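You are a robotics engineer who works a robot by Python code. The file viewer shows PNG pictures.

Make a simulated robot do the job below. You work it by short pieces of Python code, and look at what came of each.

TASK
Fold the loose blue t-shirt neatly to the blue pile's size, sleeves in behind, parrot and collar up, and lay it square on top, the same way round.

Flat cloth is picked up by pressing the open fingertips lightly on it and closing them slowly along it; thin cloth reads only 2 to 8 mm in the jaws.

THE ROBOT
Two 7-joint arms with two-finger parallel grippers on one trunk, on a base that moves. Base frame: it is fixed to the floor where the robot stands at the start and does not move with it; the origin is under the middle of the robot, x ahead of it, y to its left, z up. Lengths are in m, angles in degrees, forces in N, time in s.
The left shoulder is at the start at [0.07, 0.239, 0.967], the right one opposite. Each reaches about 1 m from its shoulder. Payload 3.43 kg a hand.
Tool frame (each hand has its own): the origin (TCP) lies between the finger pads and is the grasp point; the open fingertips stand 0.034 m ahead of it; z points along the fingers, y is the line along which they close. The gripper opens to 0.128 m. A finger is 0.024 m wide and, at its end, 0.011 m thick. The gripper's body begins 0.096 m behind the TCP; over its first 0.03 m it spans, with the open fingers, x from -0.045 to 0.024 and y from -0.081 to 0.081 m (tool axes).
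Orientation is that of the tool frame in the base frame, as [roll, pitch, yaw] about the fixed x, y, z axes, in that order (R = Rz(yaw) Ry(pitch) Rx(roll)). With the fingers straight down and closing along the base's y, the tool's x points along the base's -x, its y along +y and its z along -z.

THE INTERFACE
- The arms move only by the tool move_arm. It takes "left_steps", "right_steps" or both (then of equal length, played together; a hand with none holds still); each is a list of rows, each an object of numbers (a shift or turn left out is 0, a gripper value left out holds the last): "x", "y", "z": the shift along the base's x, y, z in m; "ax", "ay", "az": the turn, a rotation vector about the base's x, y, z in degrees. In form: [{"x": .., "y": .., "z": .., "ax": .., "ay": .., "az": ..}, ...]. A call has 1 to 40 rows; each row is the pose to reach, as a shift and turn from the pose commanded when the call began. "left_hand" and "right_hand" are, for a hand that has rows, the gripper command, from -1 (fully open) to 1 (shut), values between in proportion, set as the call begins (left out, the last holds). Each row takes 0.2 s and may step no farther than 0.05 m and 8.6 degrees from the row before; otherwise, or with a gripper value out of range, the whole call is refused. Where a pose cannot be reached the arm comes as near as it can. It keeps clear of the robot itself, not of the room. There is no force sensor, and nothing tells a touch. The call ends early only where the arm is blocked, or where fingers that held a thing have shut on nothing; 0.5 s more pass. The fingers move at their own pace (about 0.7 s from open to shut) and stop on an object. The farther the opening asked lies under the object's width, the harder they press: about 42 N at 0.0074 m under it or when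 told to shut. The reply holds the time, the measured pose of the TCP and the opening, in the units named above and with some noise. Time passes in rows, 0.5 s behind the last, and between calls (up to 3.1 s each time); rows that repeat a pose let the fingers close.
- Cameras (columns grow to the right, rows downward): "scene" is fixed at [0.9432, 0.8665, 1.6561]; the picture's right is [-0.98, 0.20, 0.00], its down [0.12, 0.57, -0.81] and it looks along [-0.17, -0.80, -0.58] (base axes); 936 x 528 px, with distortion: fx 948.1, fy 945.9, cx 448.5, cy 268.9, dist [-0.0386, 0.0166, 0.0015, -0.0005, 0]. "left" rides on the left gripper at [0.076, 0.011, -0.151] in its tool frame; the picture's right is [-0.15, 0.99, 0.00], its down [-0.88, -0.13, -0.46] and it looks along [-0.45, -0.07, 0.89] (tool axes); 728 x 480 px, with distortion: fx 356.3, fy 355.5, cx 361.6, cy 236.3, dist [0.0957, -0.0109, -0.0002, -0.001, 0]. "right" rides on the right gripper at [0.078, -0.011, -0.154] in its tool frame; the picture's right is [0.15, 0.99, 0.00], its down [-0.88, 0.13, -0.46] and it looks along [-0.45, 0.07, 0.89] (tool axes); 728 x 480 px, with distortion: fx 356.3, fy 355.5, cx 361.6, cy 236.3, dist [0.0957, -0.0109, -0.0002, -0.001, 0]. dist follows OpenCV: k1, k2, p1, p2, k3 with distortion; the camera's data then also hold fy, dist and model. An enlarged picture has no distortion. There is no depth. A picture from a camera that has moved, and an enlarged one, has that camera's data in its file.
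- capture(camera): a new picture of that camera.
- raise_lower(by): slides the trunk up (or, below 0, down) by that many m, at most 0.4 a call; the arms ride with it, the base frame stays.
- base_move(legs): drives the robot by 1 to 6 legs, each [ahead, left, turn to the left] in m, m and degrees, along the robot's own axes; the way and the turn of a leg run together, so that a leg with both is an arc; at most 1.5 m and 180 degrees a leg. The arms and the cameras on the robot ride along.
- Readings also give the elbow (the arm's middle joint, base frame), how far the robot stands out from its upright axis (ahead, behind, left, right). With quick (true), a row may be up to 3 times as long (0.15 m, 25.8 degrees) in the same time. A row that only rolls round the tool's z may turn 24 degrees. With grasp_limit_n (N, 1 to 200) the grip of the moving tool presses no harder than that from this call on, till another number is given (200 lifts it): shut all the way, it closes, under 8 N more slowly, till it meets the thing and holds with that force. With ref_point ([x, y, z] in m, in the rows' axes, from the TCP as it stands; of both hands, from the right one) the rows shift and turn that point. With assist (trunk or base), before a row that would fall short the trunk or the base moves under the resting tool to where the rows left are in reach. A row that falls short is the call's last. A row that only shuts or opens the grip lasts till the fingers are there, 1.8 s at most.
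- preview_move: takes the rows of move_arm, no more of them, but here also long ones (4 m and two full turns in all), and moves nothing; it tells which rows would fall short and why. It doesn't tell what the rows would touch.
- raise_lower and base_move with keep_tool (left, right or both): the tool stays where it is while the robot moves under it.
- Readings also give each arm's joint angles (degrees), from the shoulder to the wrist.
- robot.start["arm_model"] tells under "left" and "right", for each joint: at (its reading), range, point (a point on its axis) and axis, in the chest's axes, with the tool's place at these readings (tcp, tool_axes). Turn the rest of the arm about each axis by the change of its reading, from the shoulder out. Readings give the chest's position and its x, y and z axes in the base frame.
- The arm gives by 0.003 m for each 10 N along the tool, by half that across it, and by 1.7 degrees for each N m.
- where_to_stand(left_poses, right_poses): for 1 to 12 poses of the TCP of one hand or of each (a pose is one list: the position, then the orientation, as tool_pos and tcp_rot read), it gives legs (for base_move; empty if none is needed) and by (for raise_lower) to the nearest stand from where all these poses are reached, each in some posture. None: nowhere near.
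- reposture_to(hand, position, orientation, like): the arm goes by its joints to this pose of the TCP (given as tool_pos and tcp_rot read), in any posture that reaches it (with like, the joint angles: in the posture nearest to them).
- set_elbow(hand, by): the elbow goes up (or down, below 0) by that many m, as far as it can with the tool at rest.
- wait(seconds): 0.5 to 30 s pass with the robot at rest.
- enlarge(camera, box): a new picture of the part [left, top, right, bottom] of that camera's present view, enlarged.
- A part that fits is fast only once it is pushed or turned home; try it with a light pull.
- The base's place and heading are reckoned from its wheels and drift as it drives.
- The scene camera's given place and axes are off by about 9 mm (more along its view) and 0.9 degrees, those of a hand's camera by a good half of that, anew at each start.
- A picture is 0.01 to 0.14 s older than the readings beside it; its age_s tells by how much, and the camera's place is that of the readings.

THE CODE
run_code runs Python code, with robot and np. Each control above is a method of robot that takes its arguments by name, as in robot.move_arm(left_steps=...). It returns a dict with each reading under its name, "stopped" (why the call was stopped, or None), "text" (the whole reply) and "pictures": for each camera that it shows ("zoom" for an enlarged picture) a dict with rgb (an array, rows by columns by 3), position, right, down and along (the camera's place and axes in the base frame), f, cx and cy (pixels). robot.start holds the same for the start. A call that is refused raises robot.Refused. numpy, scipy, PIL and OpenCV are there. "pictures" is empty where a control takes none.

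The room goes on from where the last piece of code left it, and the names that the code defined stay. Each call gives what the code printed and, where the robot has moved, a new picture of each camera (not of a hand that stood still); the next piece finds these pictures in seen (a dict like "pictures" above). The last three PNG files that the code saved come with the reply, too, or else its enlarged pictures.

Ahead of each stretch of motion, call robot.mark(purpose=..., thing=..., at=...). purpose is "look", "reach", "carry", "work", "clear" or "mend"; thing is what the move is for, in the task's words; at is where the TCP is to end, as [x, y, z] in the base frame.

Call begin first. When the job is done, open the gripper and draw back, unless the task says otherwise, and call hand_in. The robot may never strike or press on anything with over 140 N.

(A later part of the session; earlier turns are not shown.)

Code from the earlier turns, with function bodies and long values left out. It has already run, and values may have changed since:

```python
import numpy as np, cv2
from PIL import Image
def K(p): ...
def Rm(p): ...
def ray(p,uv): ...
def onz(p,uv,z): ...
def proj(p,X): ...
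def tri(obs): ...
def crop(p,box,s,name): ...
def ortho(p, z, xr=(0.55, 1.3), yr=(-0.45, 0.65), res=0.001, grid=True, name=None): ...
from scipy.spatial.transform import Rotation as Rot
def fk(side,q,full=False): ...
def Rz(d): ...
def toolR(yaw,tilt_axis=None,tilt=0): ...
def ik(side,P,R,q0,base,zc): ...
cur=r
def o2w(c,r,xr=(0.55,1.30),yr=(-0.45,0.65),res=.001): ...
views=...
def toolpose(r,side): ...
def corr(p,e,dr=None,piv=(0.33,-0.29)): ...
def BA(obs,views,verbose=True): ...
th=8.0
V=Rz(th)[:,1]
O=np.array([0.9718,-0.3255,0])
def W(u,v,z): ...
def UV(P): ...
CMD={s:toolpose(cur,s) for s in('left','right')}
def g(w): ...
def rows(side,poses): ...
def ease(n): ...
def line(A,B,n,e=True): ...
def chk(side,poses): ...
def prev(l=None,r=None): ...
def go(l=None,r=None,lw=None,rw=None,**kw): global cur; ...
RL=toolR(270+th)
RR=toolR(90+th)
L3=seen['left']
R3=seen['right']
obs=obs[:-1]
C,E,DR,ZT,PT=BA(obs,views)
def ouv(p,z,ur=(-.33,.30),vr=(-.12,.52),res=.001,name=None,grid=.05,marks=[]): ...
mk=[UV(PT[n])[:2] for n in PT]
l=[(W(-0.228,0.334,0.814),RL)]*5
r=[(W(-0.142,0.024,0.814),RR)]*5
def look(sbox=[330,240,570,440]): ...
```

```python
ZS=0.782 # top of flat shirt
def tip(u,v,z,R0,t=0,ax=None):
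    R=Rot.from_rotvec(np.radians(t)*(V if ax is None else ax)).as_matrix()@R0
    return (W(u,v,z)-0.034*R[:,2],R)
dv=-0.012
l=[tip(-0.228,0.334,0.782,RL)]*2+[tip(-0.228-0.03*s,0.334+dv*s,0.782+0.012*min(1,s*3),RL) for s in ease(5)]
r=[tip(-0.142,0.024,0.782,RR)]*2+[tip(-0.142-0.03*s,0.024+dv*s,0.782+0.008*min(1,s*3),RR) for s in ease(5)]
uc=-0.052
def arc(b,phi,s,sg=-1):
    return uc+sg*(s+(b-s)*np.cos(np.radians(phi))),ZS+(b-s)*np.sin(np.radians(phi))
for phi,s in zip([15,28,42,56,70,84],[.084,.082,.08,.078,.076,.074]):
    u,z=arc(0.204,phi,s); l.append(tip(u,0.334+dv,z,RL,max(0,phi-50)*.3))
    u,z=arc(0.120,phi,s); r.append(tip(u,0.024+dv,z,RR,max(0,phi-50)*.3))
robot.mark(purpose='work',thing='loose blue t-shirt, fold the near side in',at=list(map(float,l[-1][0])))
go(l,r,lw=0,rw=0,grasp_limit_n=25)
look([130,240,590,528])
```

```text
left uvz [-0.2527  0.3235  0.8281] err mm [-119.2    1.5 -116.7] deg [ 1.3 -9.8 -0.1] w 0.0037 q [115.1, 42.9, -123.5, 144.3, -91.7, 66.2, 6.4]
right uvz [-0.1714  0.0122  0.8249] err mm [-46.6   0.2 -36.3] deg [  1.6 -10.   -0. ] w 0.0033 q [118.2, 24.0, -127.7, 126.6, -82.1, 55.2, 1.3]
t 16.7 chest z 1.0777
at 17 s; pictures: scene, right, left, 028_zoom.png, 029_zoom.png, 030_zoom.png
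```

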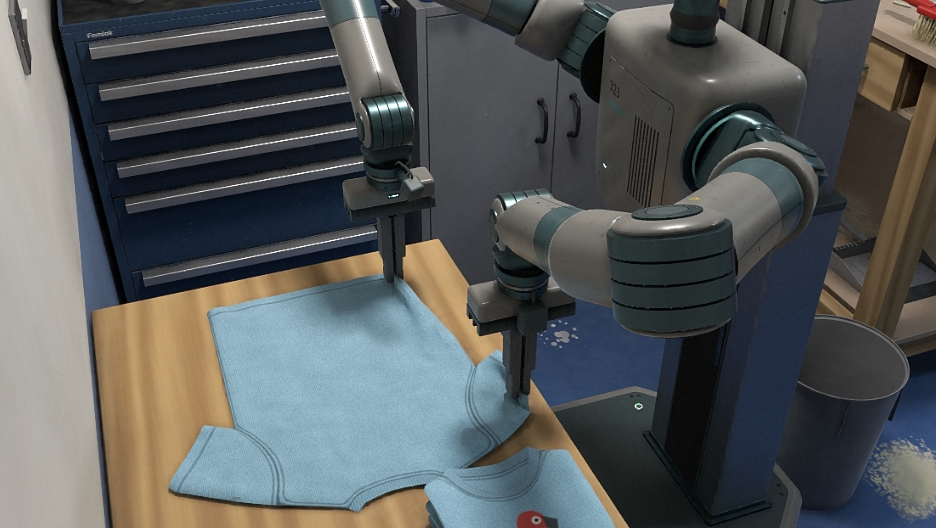

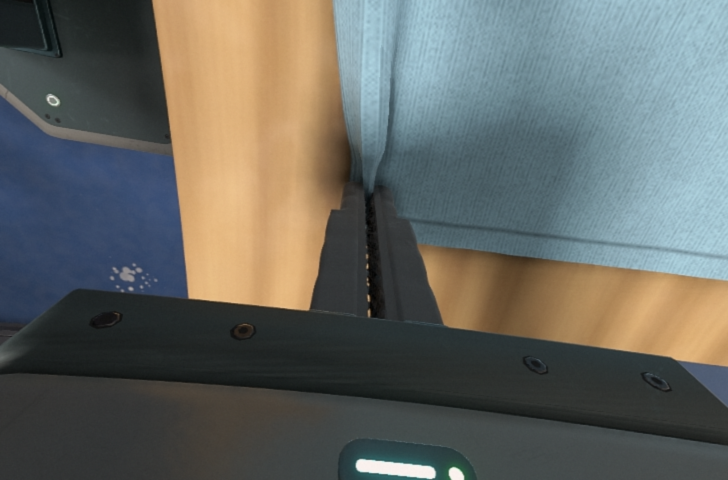

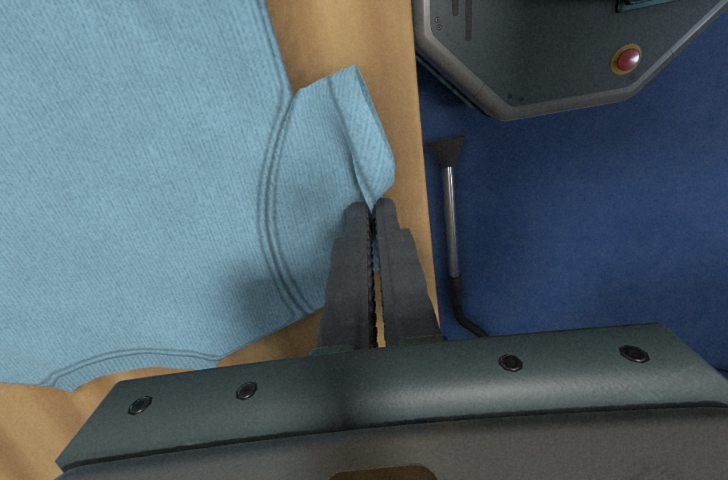

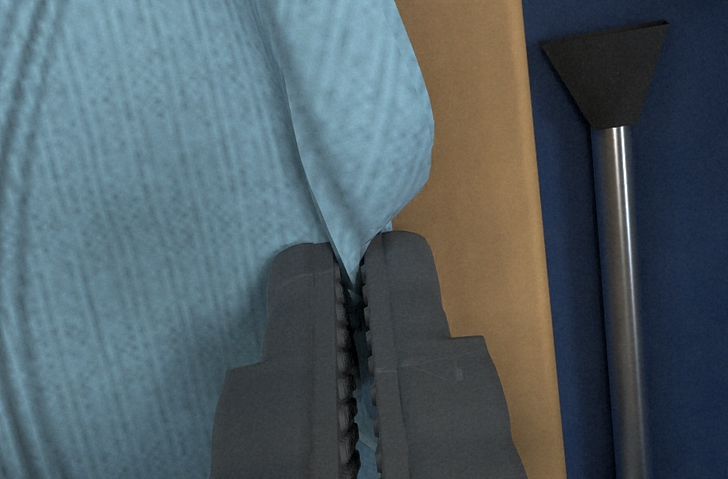

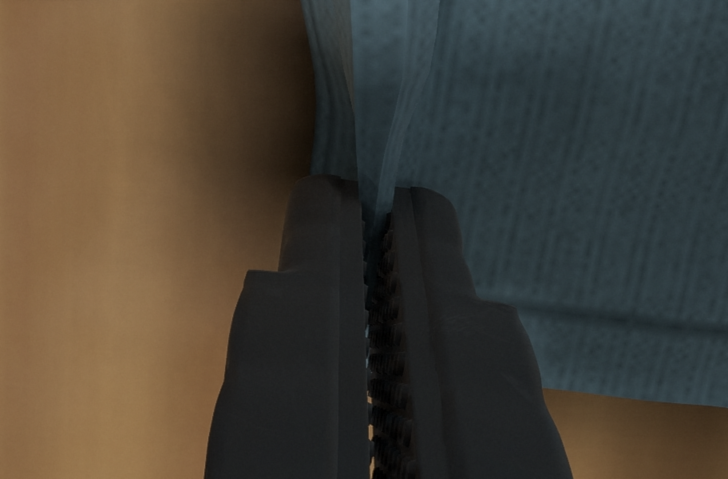

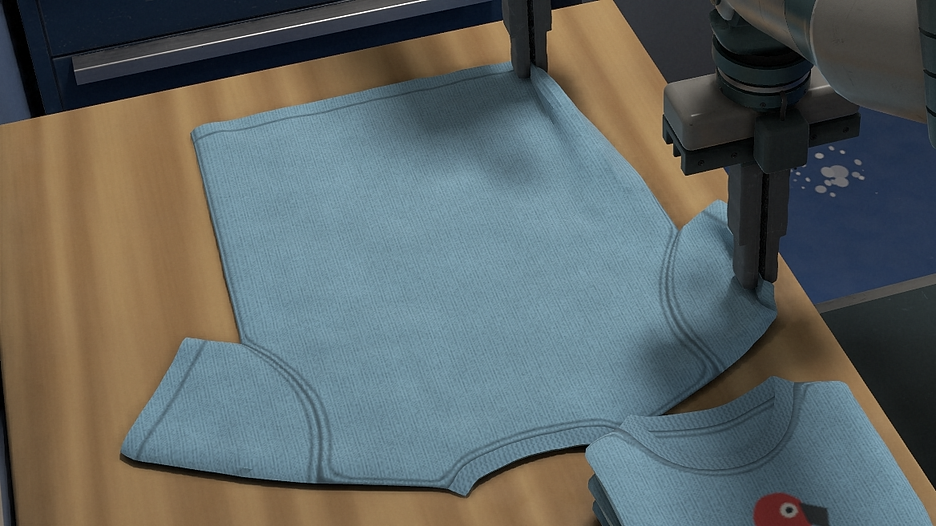

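```python
print(cur['text'])
def cs(p): return corr(p,E['scene'],DR)
def cl(p): return corr(p,E['left'])
def cr(p): return corr(p,E['right'])
ouv(cs(seen['scene']),0.781,name='a.png')
ouv(cl(seen['left']),0.781,name='b.png')
```

```text
time: 16.7
left_tool_pos: [0.6765, -0.0403, 0.8281]
left_tcp_rot: [179.7, -0.1, -82.1]
left_width: 0.0037
left_joint angles: [115.1, 42.9, -123.5, 144.3, -91.7, 66.2, 6.4]
left_elbow: [0.633, 0.266, 1.203]
left hand out of reach, approached as far as the arm can: row 7 (row 7: joint 4 at its end (1 is at the shoulder); short by 0.005 m and 0.0 degrees)
right_tool_pos: [0.8004, -0.3373, 0.8249]
right_tcp_rot: [-179.9, -0.2, 98.0]
right_width: 0.0033
right_joint angles: [118.2, 24.0, -127.7, 126.6, -82.1, 55.2, 1.3]
right_elbow: [0.81, -0.62, 1.25]
left joints allow a turn about the tool's z of: [170.0, -160.0]
right joints allow a turn about the tool's z of: [180.0, -170.0]
trunk travel left (down, up): [-0.557, 0.383]
robot x, y, heading: [0.3323, -0.2923, 8.0]
stands out: [0.53, 0.3, 0.6, 0.47]
chest position: [0.3314, -0.291, 1.0777]
chest axes: [[0.9908, 0.135, -0.0037], [-0.135, 0.9908, -0.0004], [0.0036, 0.0009, 1.0]]
at 17 s; pictures: a.png, b.png
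```

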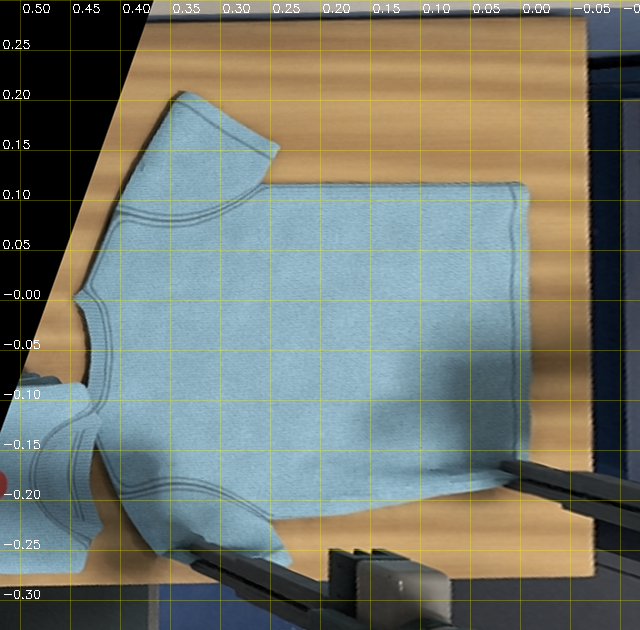

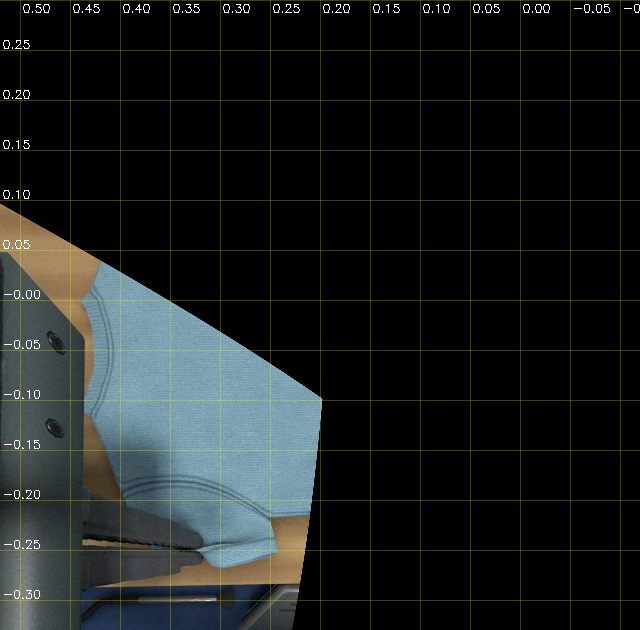

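```python
def resync():
    for s in('left','right'): CMD[s]=toolpose(cur,s)
resync()
uc=-0.050
def ok(l=None,r=None):
    k={}
    if l:k['left_steps']=rows('left',l)
    if r:k['right_steps']=rows('right',r)
    t=robot.preview_move(**k)['text']
    good=t.startswith('every row is in reach')
    for s,p in(('left',l),('right',r)):
        if p:
            a,b=chk(s,p)
            if a>.05 or b>8.6: good=False; print(s,'step too long',a,b)
    if not good: print(t)
    return good
l=[];r=[]
phis=[15,28,42,56,70,84,98,112,126,138,149,158,165,170]
ss=[.084,.082,.08,.078,.076,.074,.074,.075,.077,.079,.081,.083,.085,.086]
for i,(phi,s) in enumerate(zip(phis,ss)):
    k=(phi/170)
    u,z=arc(0.204,phi,s); l.append(tip(u,0.3235,z+0.004*k,RL,33*k**1.5))
    u,z=arc(0.121,phi,s); r.append(tip(u+0.002*k,0.0125,z+0.016*k*k,RR,45*k**1.5))
if ok(l,r):
    robot.mark(purpose='work',thing='loose blue t-shirt, fold the near side in',at=list(map(float,l[-1][0])))
    go(l,r)
    look([130,240,590,528])
```

```text
left uvz [-0.0012  0.3236  0.8343] err mm [ 0.1  0.1 -0.7] deg [ 0.1 -0.1  0.1] w 0.0033 q [98.8, 22.1, -116.9, 63.5, -52.3, 99.6, -54.2]
right uvz [-0.0765  0.0131  0.8281] err mm [-1.   0.6 -0. ] deg [-0.1 -0.3  0.4] w 0.0033 q [98.1, 15.1, -119.8, 70.0, -40.0, 98.7, -45.5]
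t 20.0 chest z 1.0768
at 20 s; pictures: scene, right, left, 034_zoom.png, 035_zoom.png, 036_zoom.png
```

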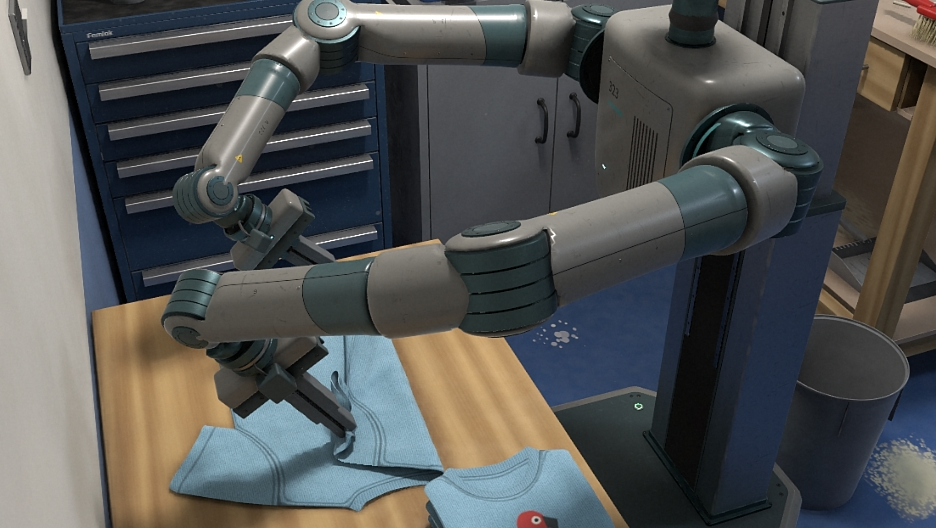

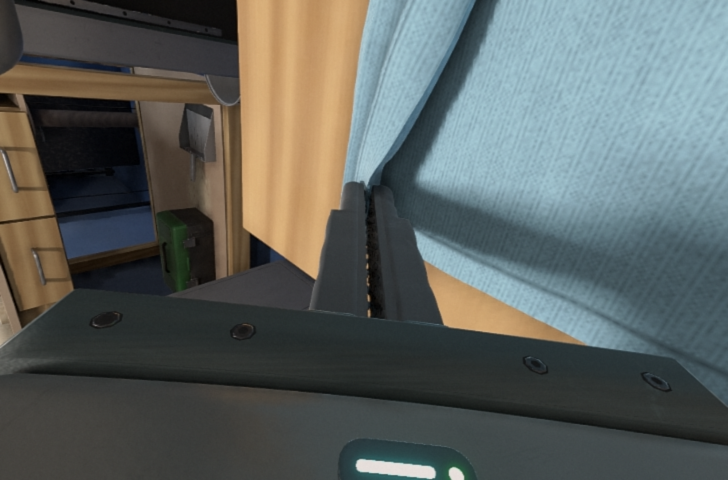

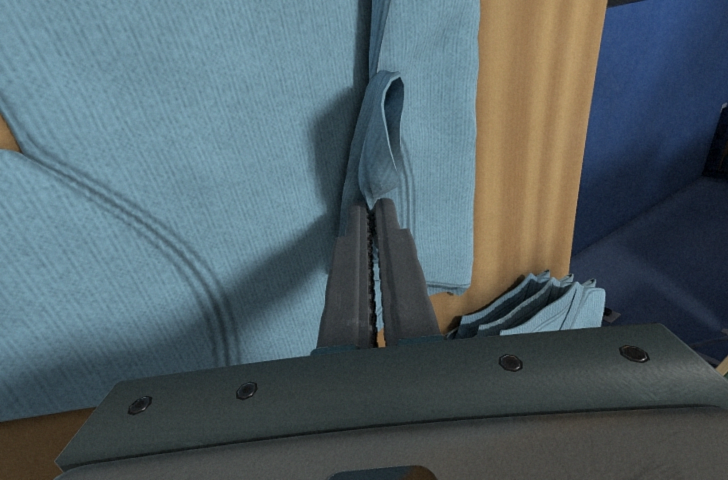

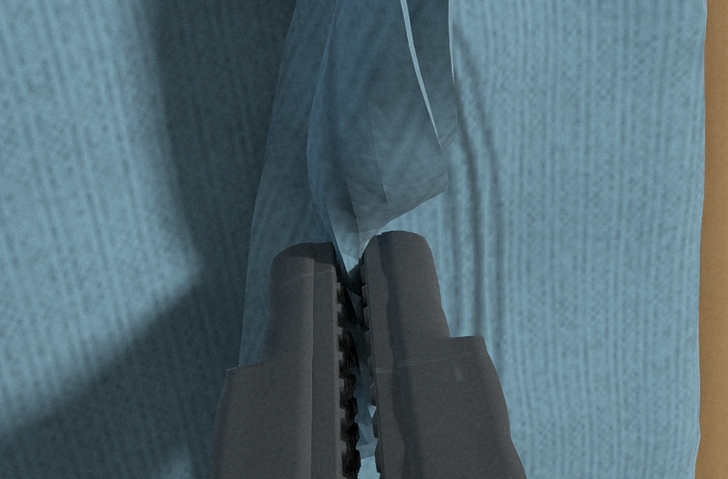

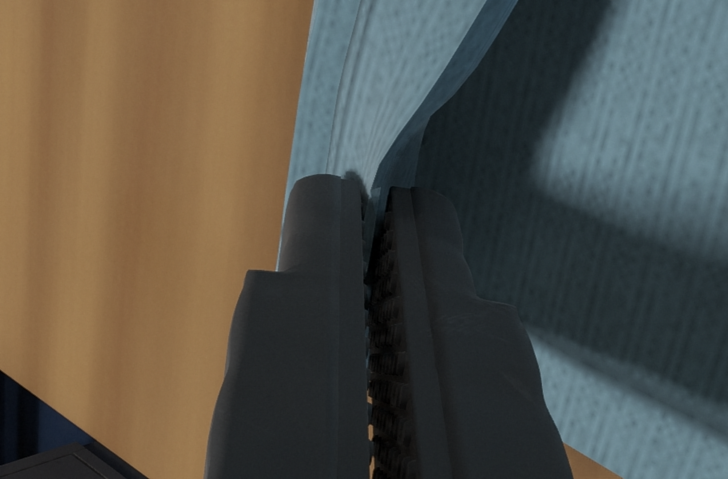

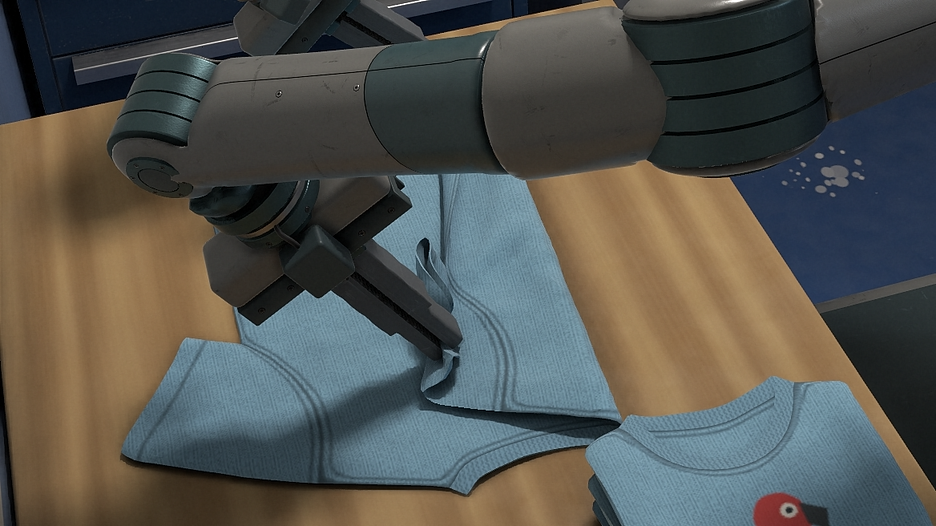

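```python
ouv(cs(seen['scene']),0.785,name='a.png')
ouv(cl(seen['left']),0.785,name='b.png')
ouv(cr(seen['right']),0.785,name='c.png')
```

```text
at 20 s; pictures: a.png, b.png, c.png
```

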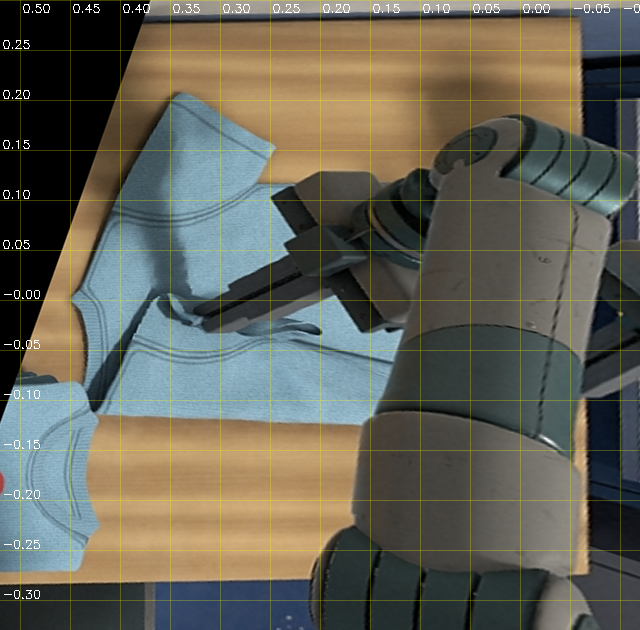

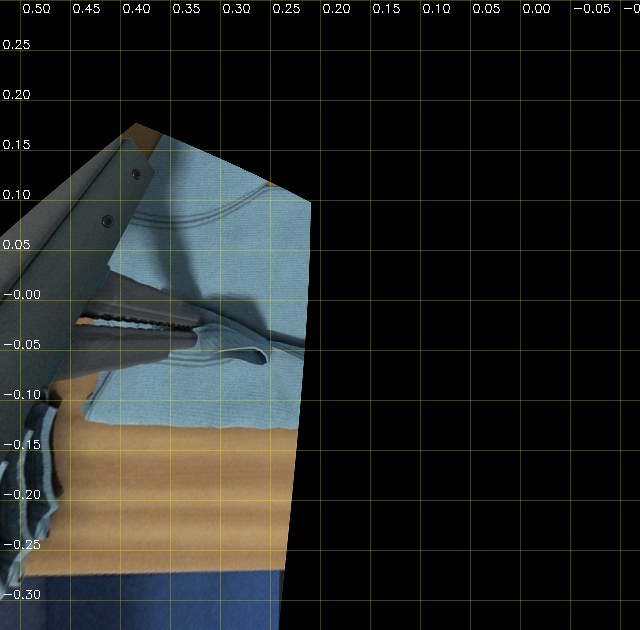

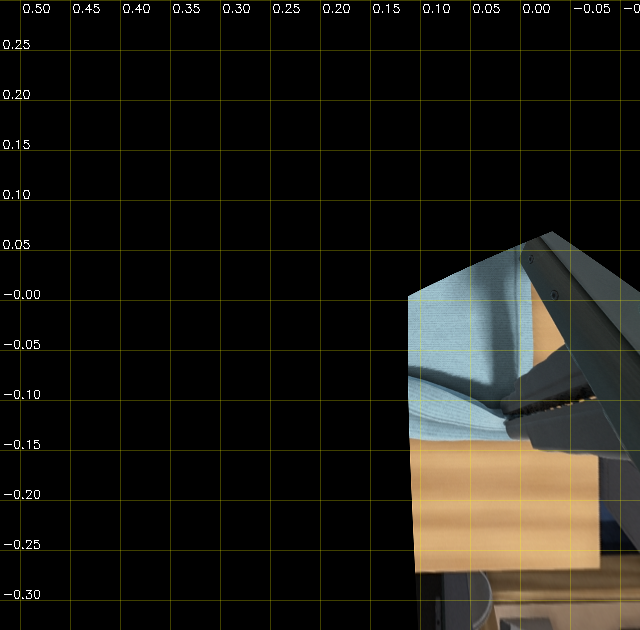

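```python
def tipof(side): P,R=CMD[side]; return UV(P+0.034*R[:,2])
u0,v0,z0=tipof('left');print(u0,v0,z0,tipof('right'))
l=[tip(u0+du,v0,z0+dz,RL,t) for du,dz,t in [(-.006,.012,33),(-.018,.026,34),(-.034,.034,36),(-.046,.032,38),(-.046,.022,41),(-.040,.010,44),(-.036,.002,45)]]
if ok(l):
    robot.mark(purpose='work',thing='loose blue t-shirt, set the near fold line',at=list(map(float,l[-1][0])))
    go(l)
    ouv(cs(robot.capture(camera='scene')['pictures']['scene']),0.785,name='a.png')
    ouv(cl(robot.capture(camera='left')['pictures']['left']),0.785,name='b.png')
```

```text
-0.019792685144559376 0.32349999999999995 0.8064904849646978 [-0.0995  0.0125  0.8041]
left uvz [-0.0321  0.3237  0.832 ] err mm [-0.3  0.2 -0.5] deg [ 0.1 -0.3  0.1] w 0.0033 q [96.0, 20.6, -117.9, 60.3, -46.4, 107.8, -54.8]
t 21.9 chest z 1.0766
at 22 s; pictures: scene, left, a.png, b.png
```

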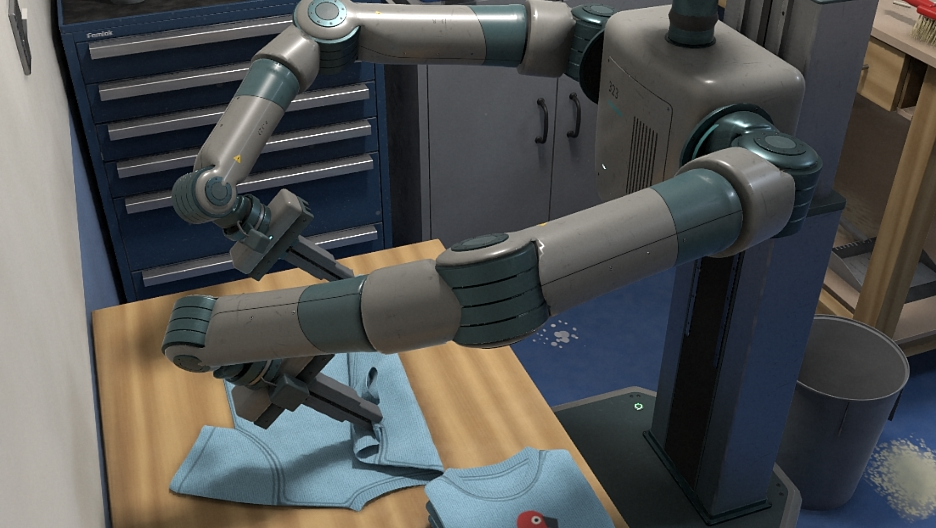

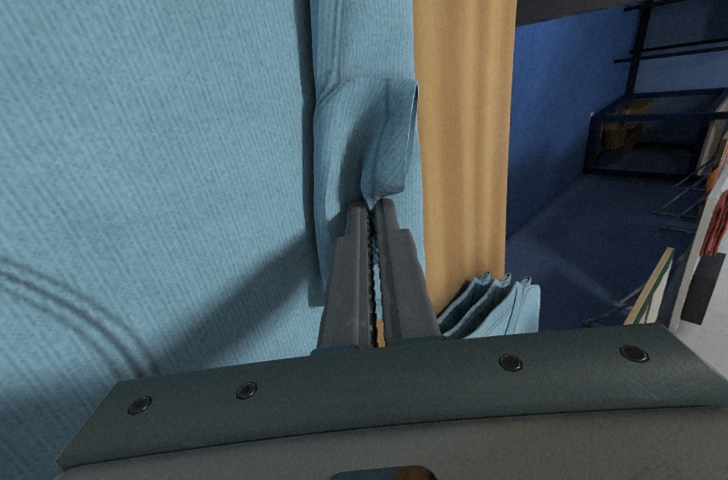

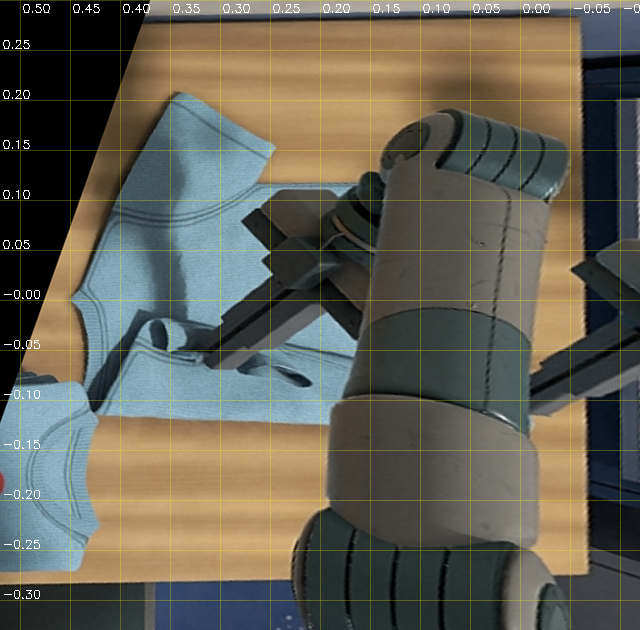

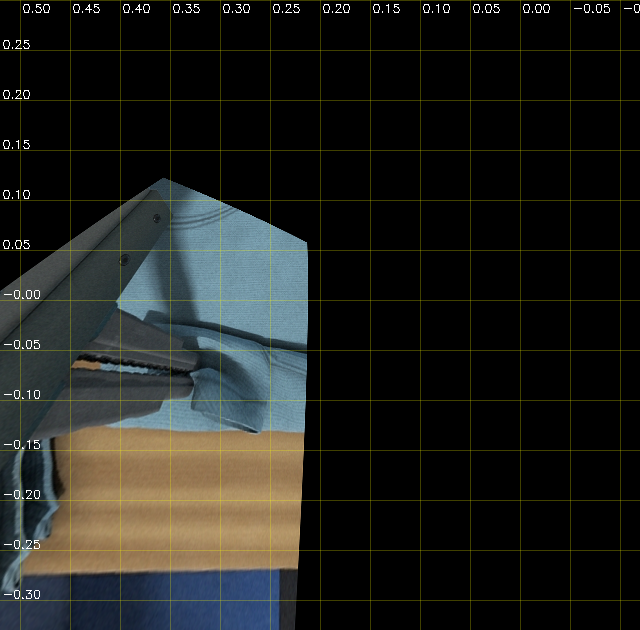

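```python
uc=-0.051
l=[tip(-0.052,0.3235,0.835,RL,39),tip(-0.054,0.3235,0.865,RL,32)];r=[tip(-0.101,0.0125,0.806,RR,40),tip(-0.104,0.0125,0.809,RR,34)]
seq=[(118,.076,25),(102,.073,18),(86,.073,11),(72,.075,6),(62,.084,3),(58,.095,2),(68,.094,4),(82,.093,8),(97,.092,13),(112,.091,18),(126,.090,23),(139,.089,28),(150,.088,33),(159,.088,37),(166,.088,40),(170,.088,42)]
for i,(phi,s,t) in enumerate(seq):
    k=max(0,(phi-58)/112)
    u,z=arc(0.204,phi,s); l.append(tip(u,0.3235,z+0.003*k,RL,t))
    u,z=arc(0.121,phi,min(.091,max(s,.084))); r.append(tip(u+0.004*k,0.0125,z+0.015*k*k,RR,t+3))
if ok(l,r):
    robot.mark(purpose='mend',thing='loose blue t-shirt, set the near fold line',at=list(map(float,l[-1][0])))
    go(l,r)
    ouv(cs(robot.capture(camera='scene')['pictures']['scene']),0.785,name='a.png')
    ouv(cl(robot.capture(camera='left')['pictures']['left']),0.785,name='b.png')
    ouv(cr(robot.capture(camera='right')['pictures']['right']),0.785,name='c.png')
```

```text
left uvz [-0.0021  0.3234  0.8297] err mm [-0.1 -0.1 -0.7] deg [ 0.2 -0.1 -0. ] w 0.0033 q [95.5, 17.3, -119.0, 52.2, -47.7, 108.6, -59.4]
right uvz [-0.0789  0.0122  0.8262] err mm [-0.4 -0.3 -0.6] deg [-0.2 -0.  -0.1] w 0.0033 q [98.9, 14.8, -121.9, 70.5, -38.3, 97.6, -46.0]
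t 26.7 chest z 1.0766
at 29 s; pictures: scene, left, a.png, b.png, c.png
```

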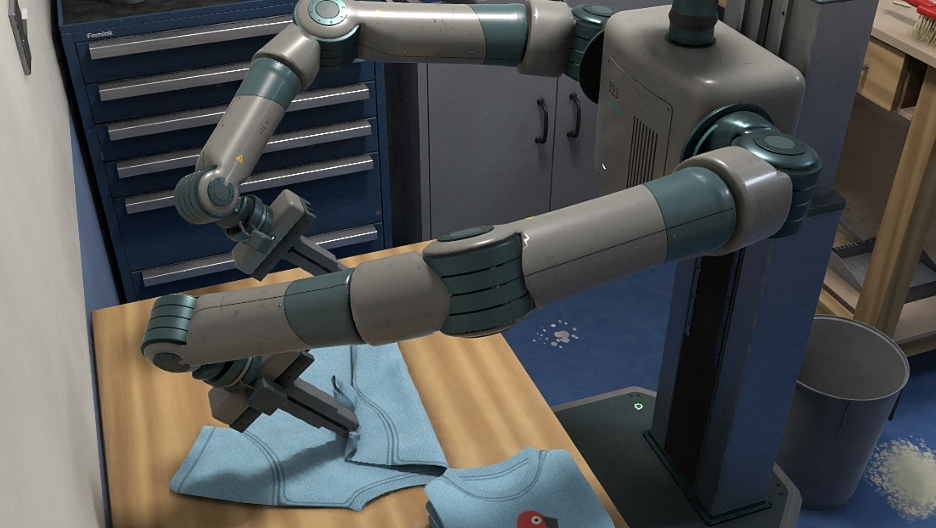

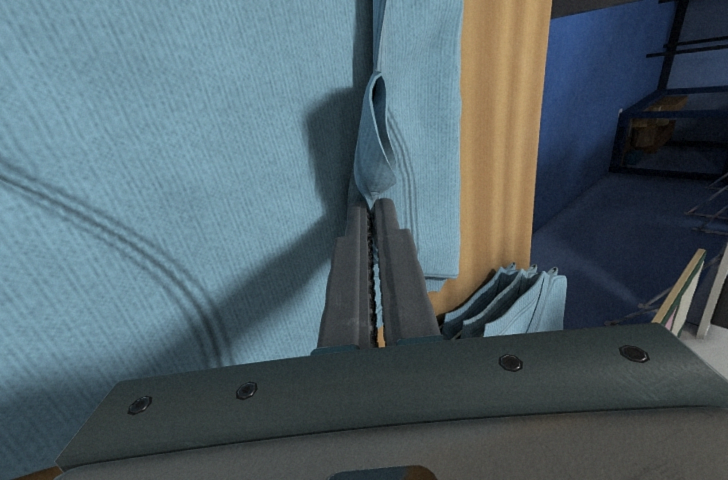

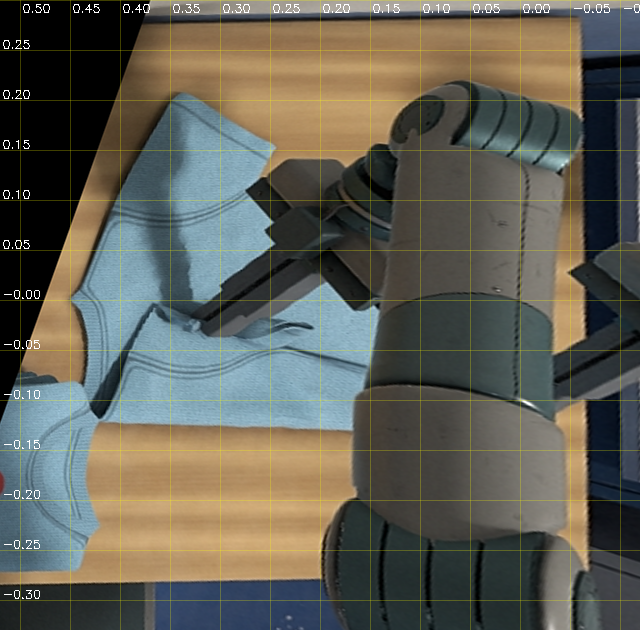

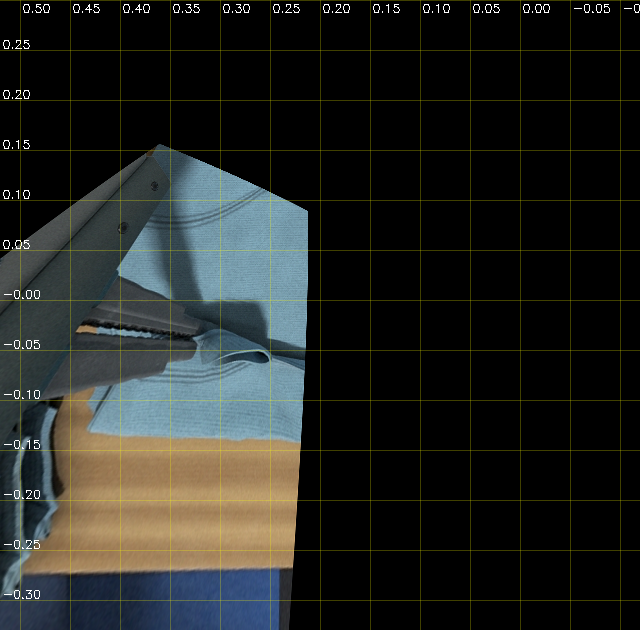

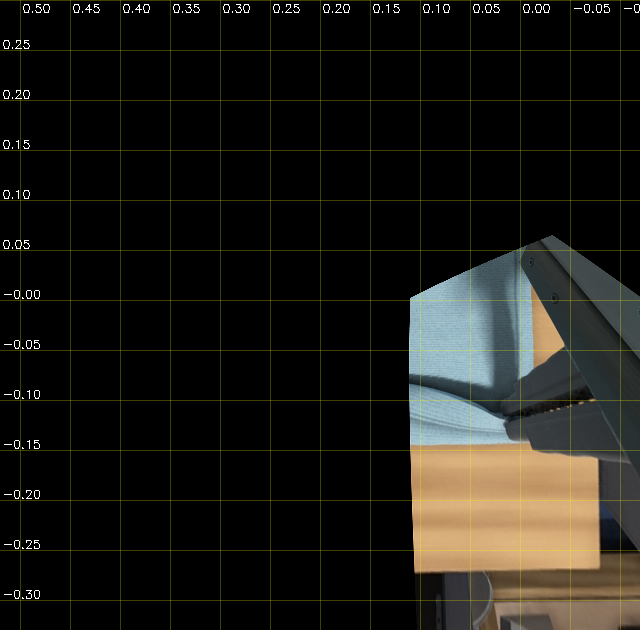

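```python
l=[]
def pol(pu,rad,phi,sg=-1): return pu+sg*rad*np.cos(np.radians(phi)),ZS+rad*np.sin(np.radians(phi))
for pu,rad,phi,t in [(-.127,.103,158,38),(-.127,.107,143,32),(-.127,.110,126,25),(-.127,.113,108,18),(-.127,.115,90,11),(-.128,.115,74,6),(-.138,.110,64,3),(-.144,.105,62,3),(-.143,.104,76,7),(-.142,.102,92,12),(-.141,.100,108,18),(-.140,.098,123,24),(-.140,.095,137,30),(-.140,.093,149,35),(-.140,.092,159,39),(-.140,.091,166,42)]:
    u,z=pol(pu,rad,phi); l.append(tip(u,0.3235,z,RL,t))
if ok(l):
    robot.mark(purpose='mend',thing='loose blue t-shirt, set the near fold line',at=list(map(float,l[-1][0])))
    go(l)
    ouv(cs(robot.capture(camera='scene')['pictures']['scene']),0.788,name='a.png')
    ouv(cl(robot.capture(camera='left')['pictures']['left']),0.790,name='b.png')
    ouv(cr(robot.capture(camera='right')['pictures']['right']),0.790,name='c.png')
```

```text
left uvz [-0.0295  0.3238  0.829 ] err mm [-0.6  0.3 -0.3] deg [ 0.2 -0.2  0.2] w 0.003 q [97.3, 21.2, -119.1, 62.5, -47.0, 104.4, -54.4]
t 33.2 chest z 1.0765
at 33 s; pictures: scene, left, a.png, b.png, c.png
```

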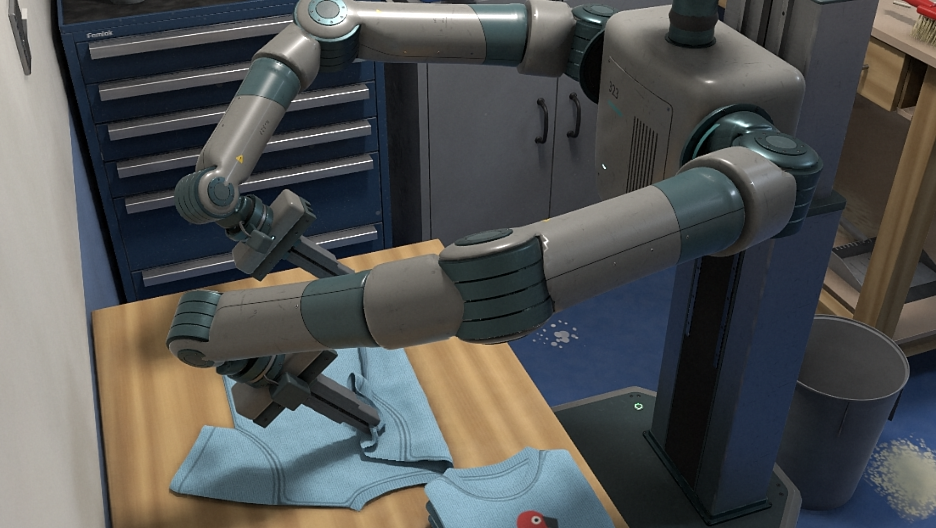

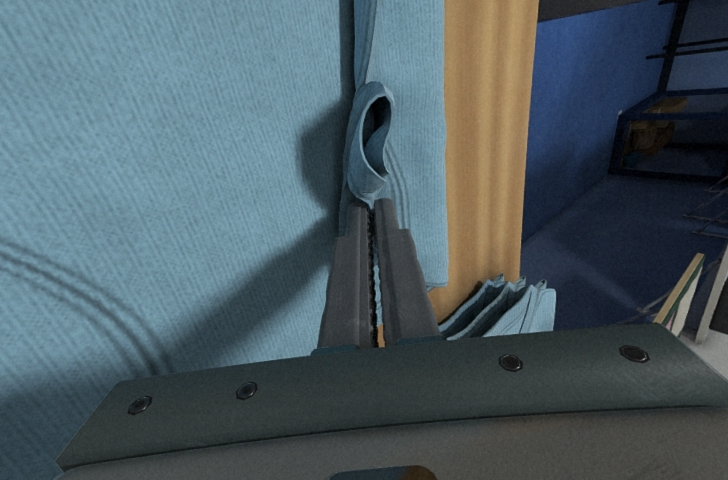

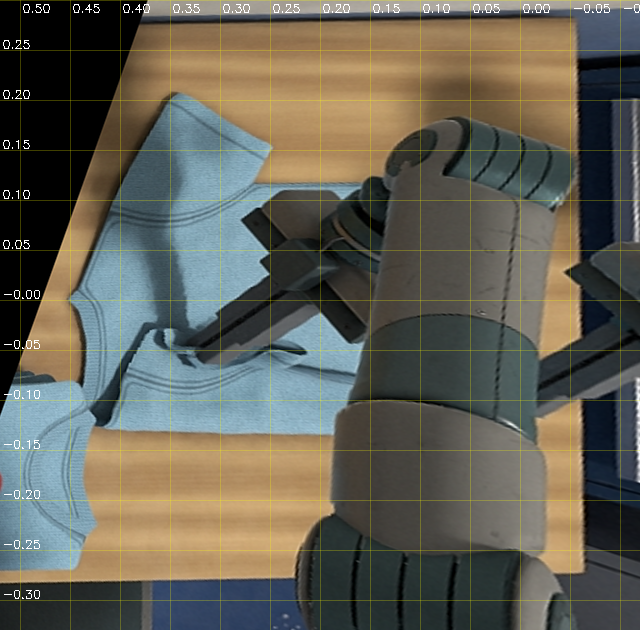

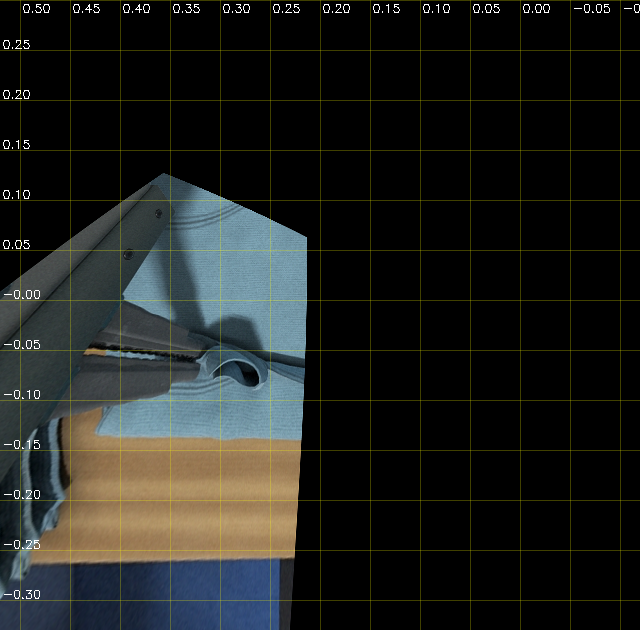

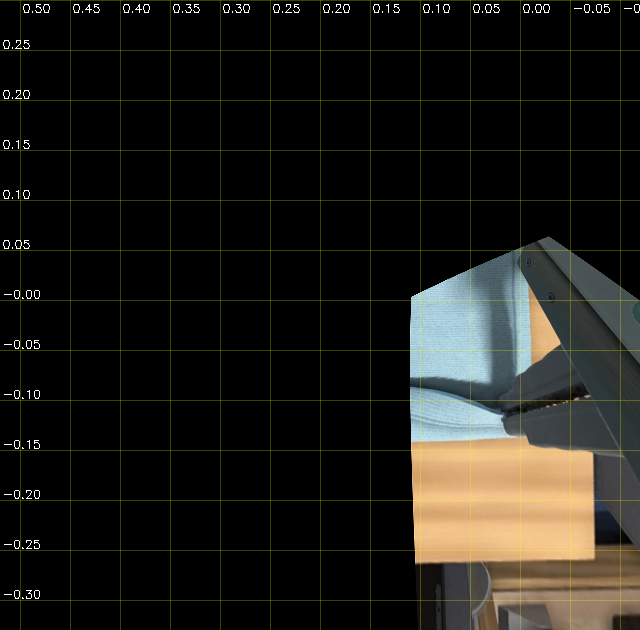

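```python
from scipy.interpolate import CubicSpline
def spl(keys,n,R0,ax=None):
    # keys: rows of (s,u,v,z,tilt)
    k=np.array(keys,float); c=CubicSpline(k[:,0],k[:,1:],bc_type='natural')
    return [tip(*c(s)[:3],R0,c(s)[3],ax) for s in np.linspace(k[0,0],k[-1,0],n+1)[1:]]
a=tipof('left');b=tipof('right')
l=[CMD['left']]+spl([(0,*a,42),(.25,a[0]+.035,a[1],a[2]+.018,38),(.55,.07,.326,.86,22),(.85,.155,.328,.866,4),(1,.174,.328,.86,0)],11,RL)
r=[CMD['right']]+spl([(0,*b,45),(.25,b[0]+.035,b[1],b[2]+.018,40),(.55,.0,.013,.86,23),(.85,.075,.014,.866,5),(1,.092,.014,.86,0)],11,RR)
if ok(l,r):
    robot.mark(purpose='reach',thing='loose blue t-shirt, far sleeve and hem corner',at=list(map(float,l[-1][0])))
    go(l,r,lw=0.032,rw=0.03)
    ouv(cs(robot.capture(camera='scene')['pictures']['scene']),0.783,name='a.png')
    ouv(cl(robot.capture(camera='left')['pictures']['left']),0.782,name='b.png')
    ouv(cr(robot.capture(camera='right')['pictures']['right']),0.782,name='c.png')
```

```text
left uvz [0.1741 0.3288 0.8939] err mm [ 0.1  0.8 -0.1] deg [-0.   0.   0.1] w 0.0322 q [104.1, 14.8, -119.7, 44.5, -61.9, 82.2, -65.4]
right uvz [0.0916 0.0142 0.8937] err mm [-0.4  0.2 -0.3] deg [-0.2  0.2 -0. ] w 0.0303 q [111.0, 14.4, -122.1, 70.0, -60.9, 74.0, -44.6]
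t 36.8 chest z 1.0762
at 37 s; pictures: scene, right, left, a.png, b.png, c.png
```

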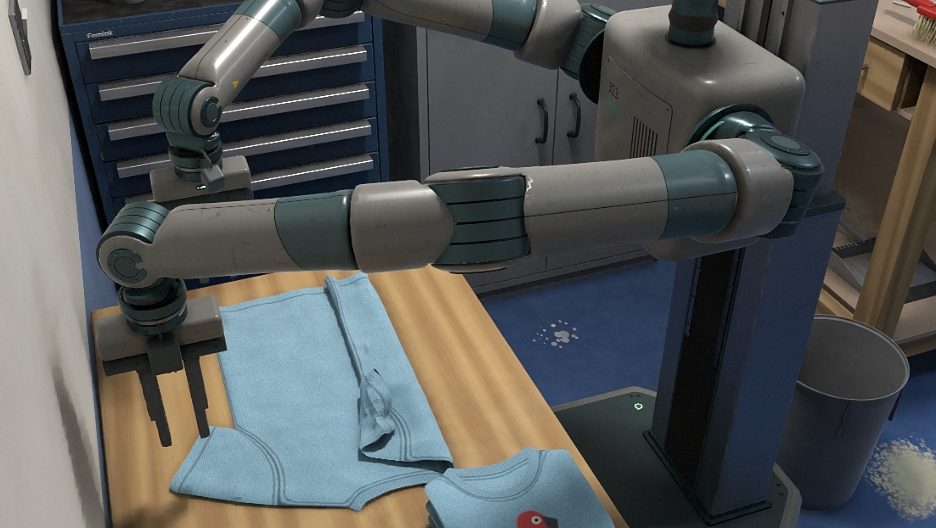

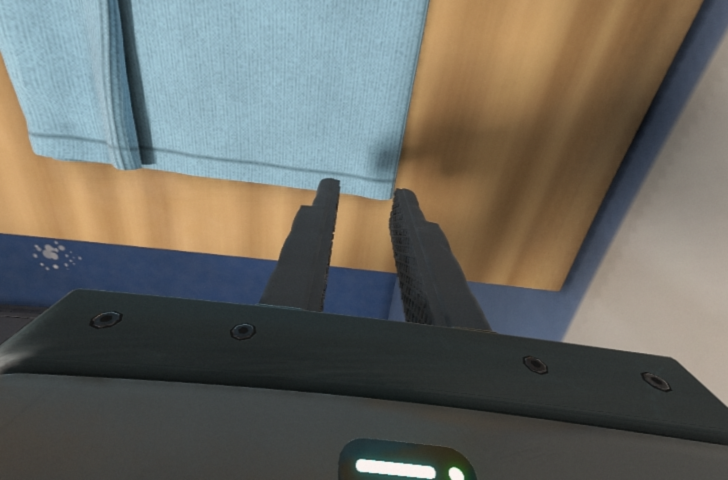

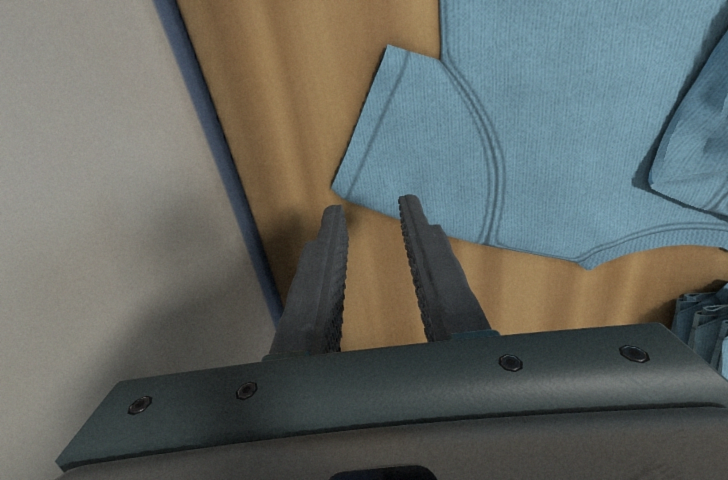

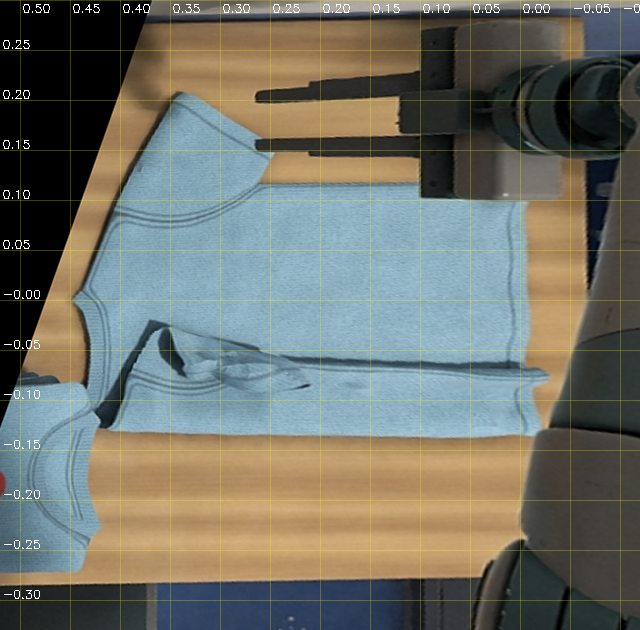

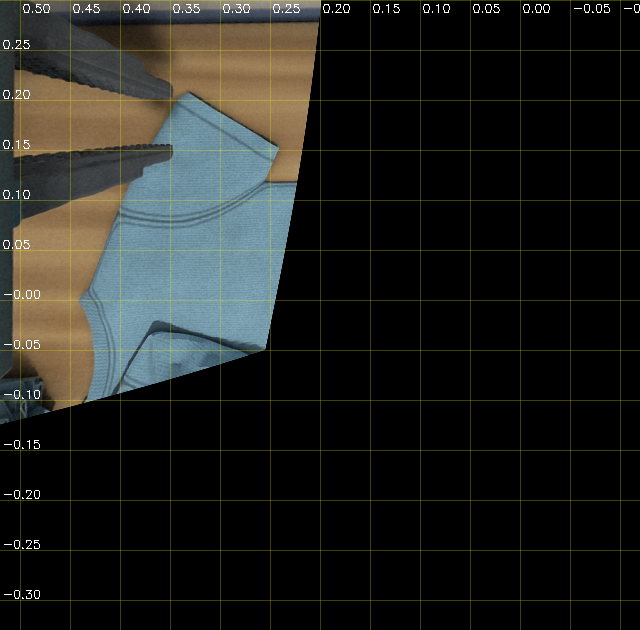

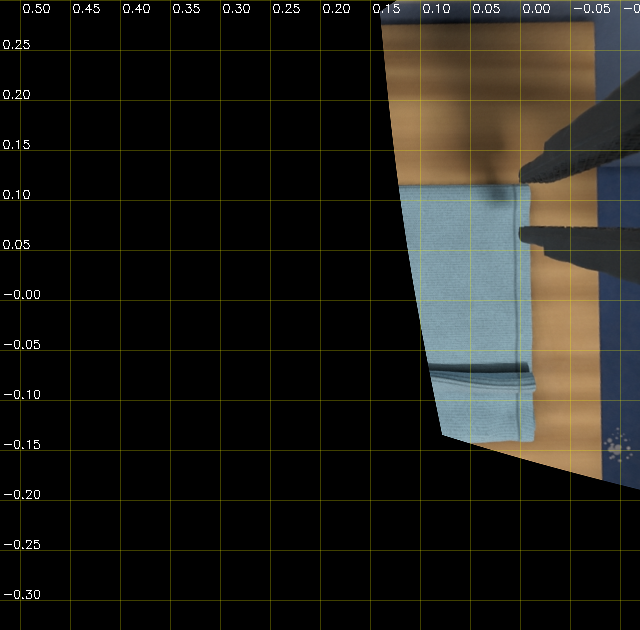

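```python
robot.enlarge(camera='scene',box=[310,350,470,490]);robot.enlarge(camera='scene',box=[290,255,430,375]);robot.enlarge(camera='left',box=[560,20,728,260])
```

```text
at 37 s; pictures: 061_zoom.png, 062_zoom.png, 063_zoom.png
```

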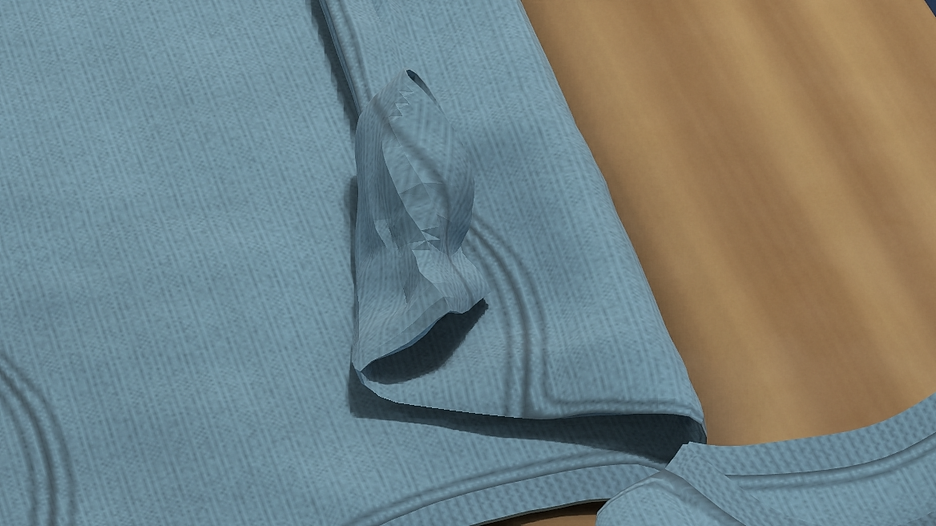

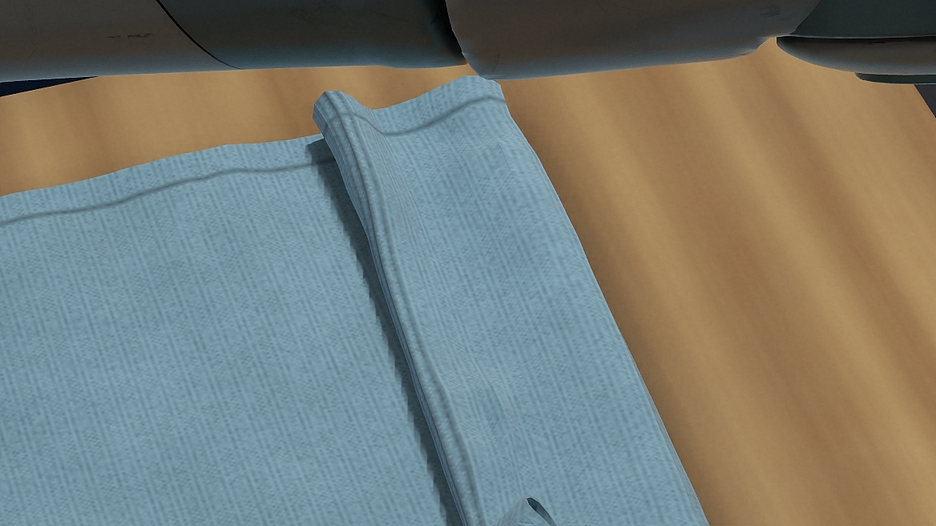

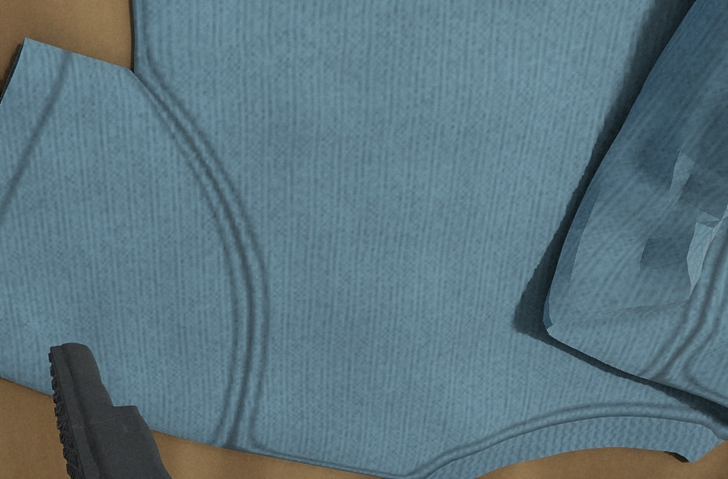

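```python
a=tipof('left')
l=spl([(0,*a,0),(.35,.05,.32,.866,0),(.7,-.075,.312,.85,0),(.87,-.104,.31,.82,0),(1,-.106,.31,.796,0)],10,RL)
l+=[tip(u,v,z,RL) for u,v,z in [(-.098,.31,.793),(-.084,.31,.792),(-.068,.311,.791),(-.052,.312,.791),(-.036,.313,.790),(-.02,.314,.790),(-.004,.315,.790),(.012,.316,.790),(.03,.317,.790),(.05,.319,.792),(.078,.322,.805),(.11,.325,.825),(.14,.326,.838),(.163,.326,.842),(.174,.326,.84)]]
if ok(l):
    robot.mark(purpose='work',thing='loose blue t-shirt, smooth the near sleeve',at=list(map(float,l[-1][0])))
    go(l,lw=0.013)
    robot.enlarge(camera='scene',box=[230,350,470,510])
    ouv(cs(robot.capture(camera='scene')['pictures']['scene']),0.785,name='a.png')
```

```text
left uvz [0.174  0.3266 0.8743] err mm [0.  0.6 0.3] deg [-0.1 -0.  -0. ] w 0.0126 q [101.2, 15.5, -115.2, 45.2, -66.7, 82.2, -64.0]
t 42.4 chest z 1.0771
at 42 s; pictures: scene, left, a.png
```

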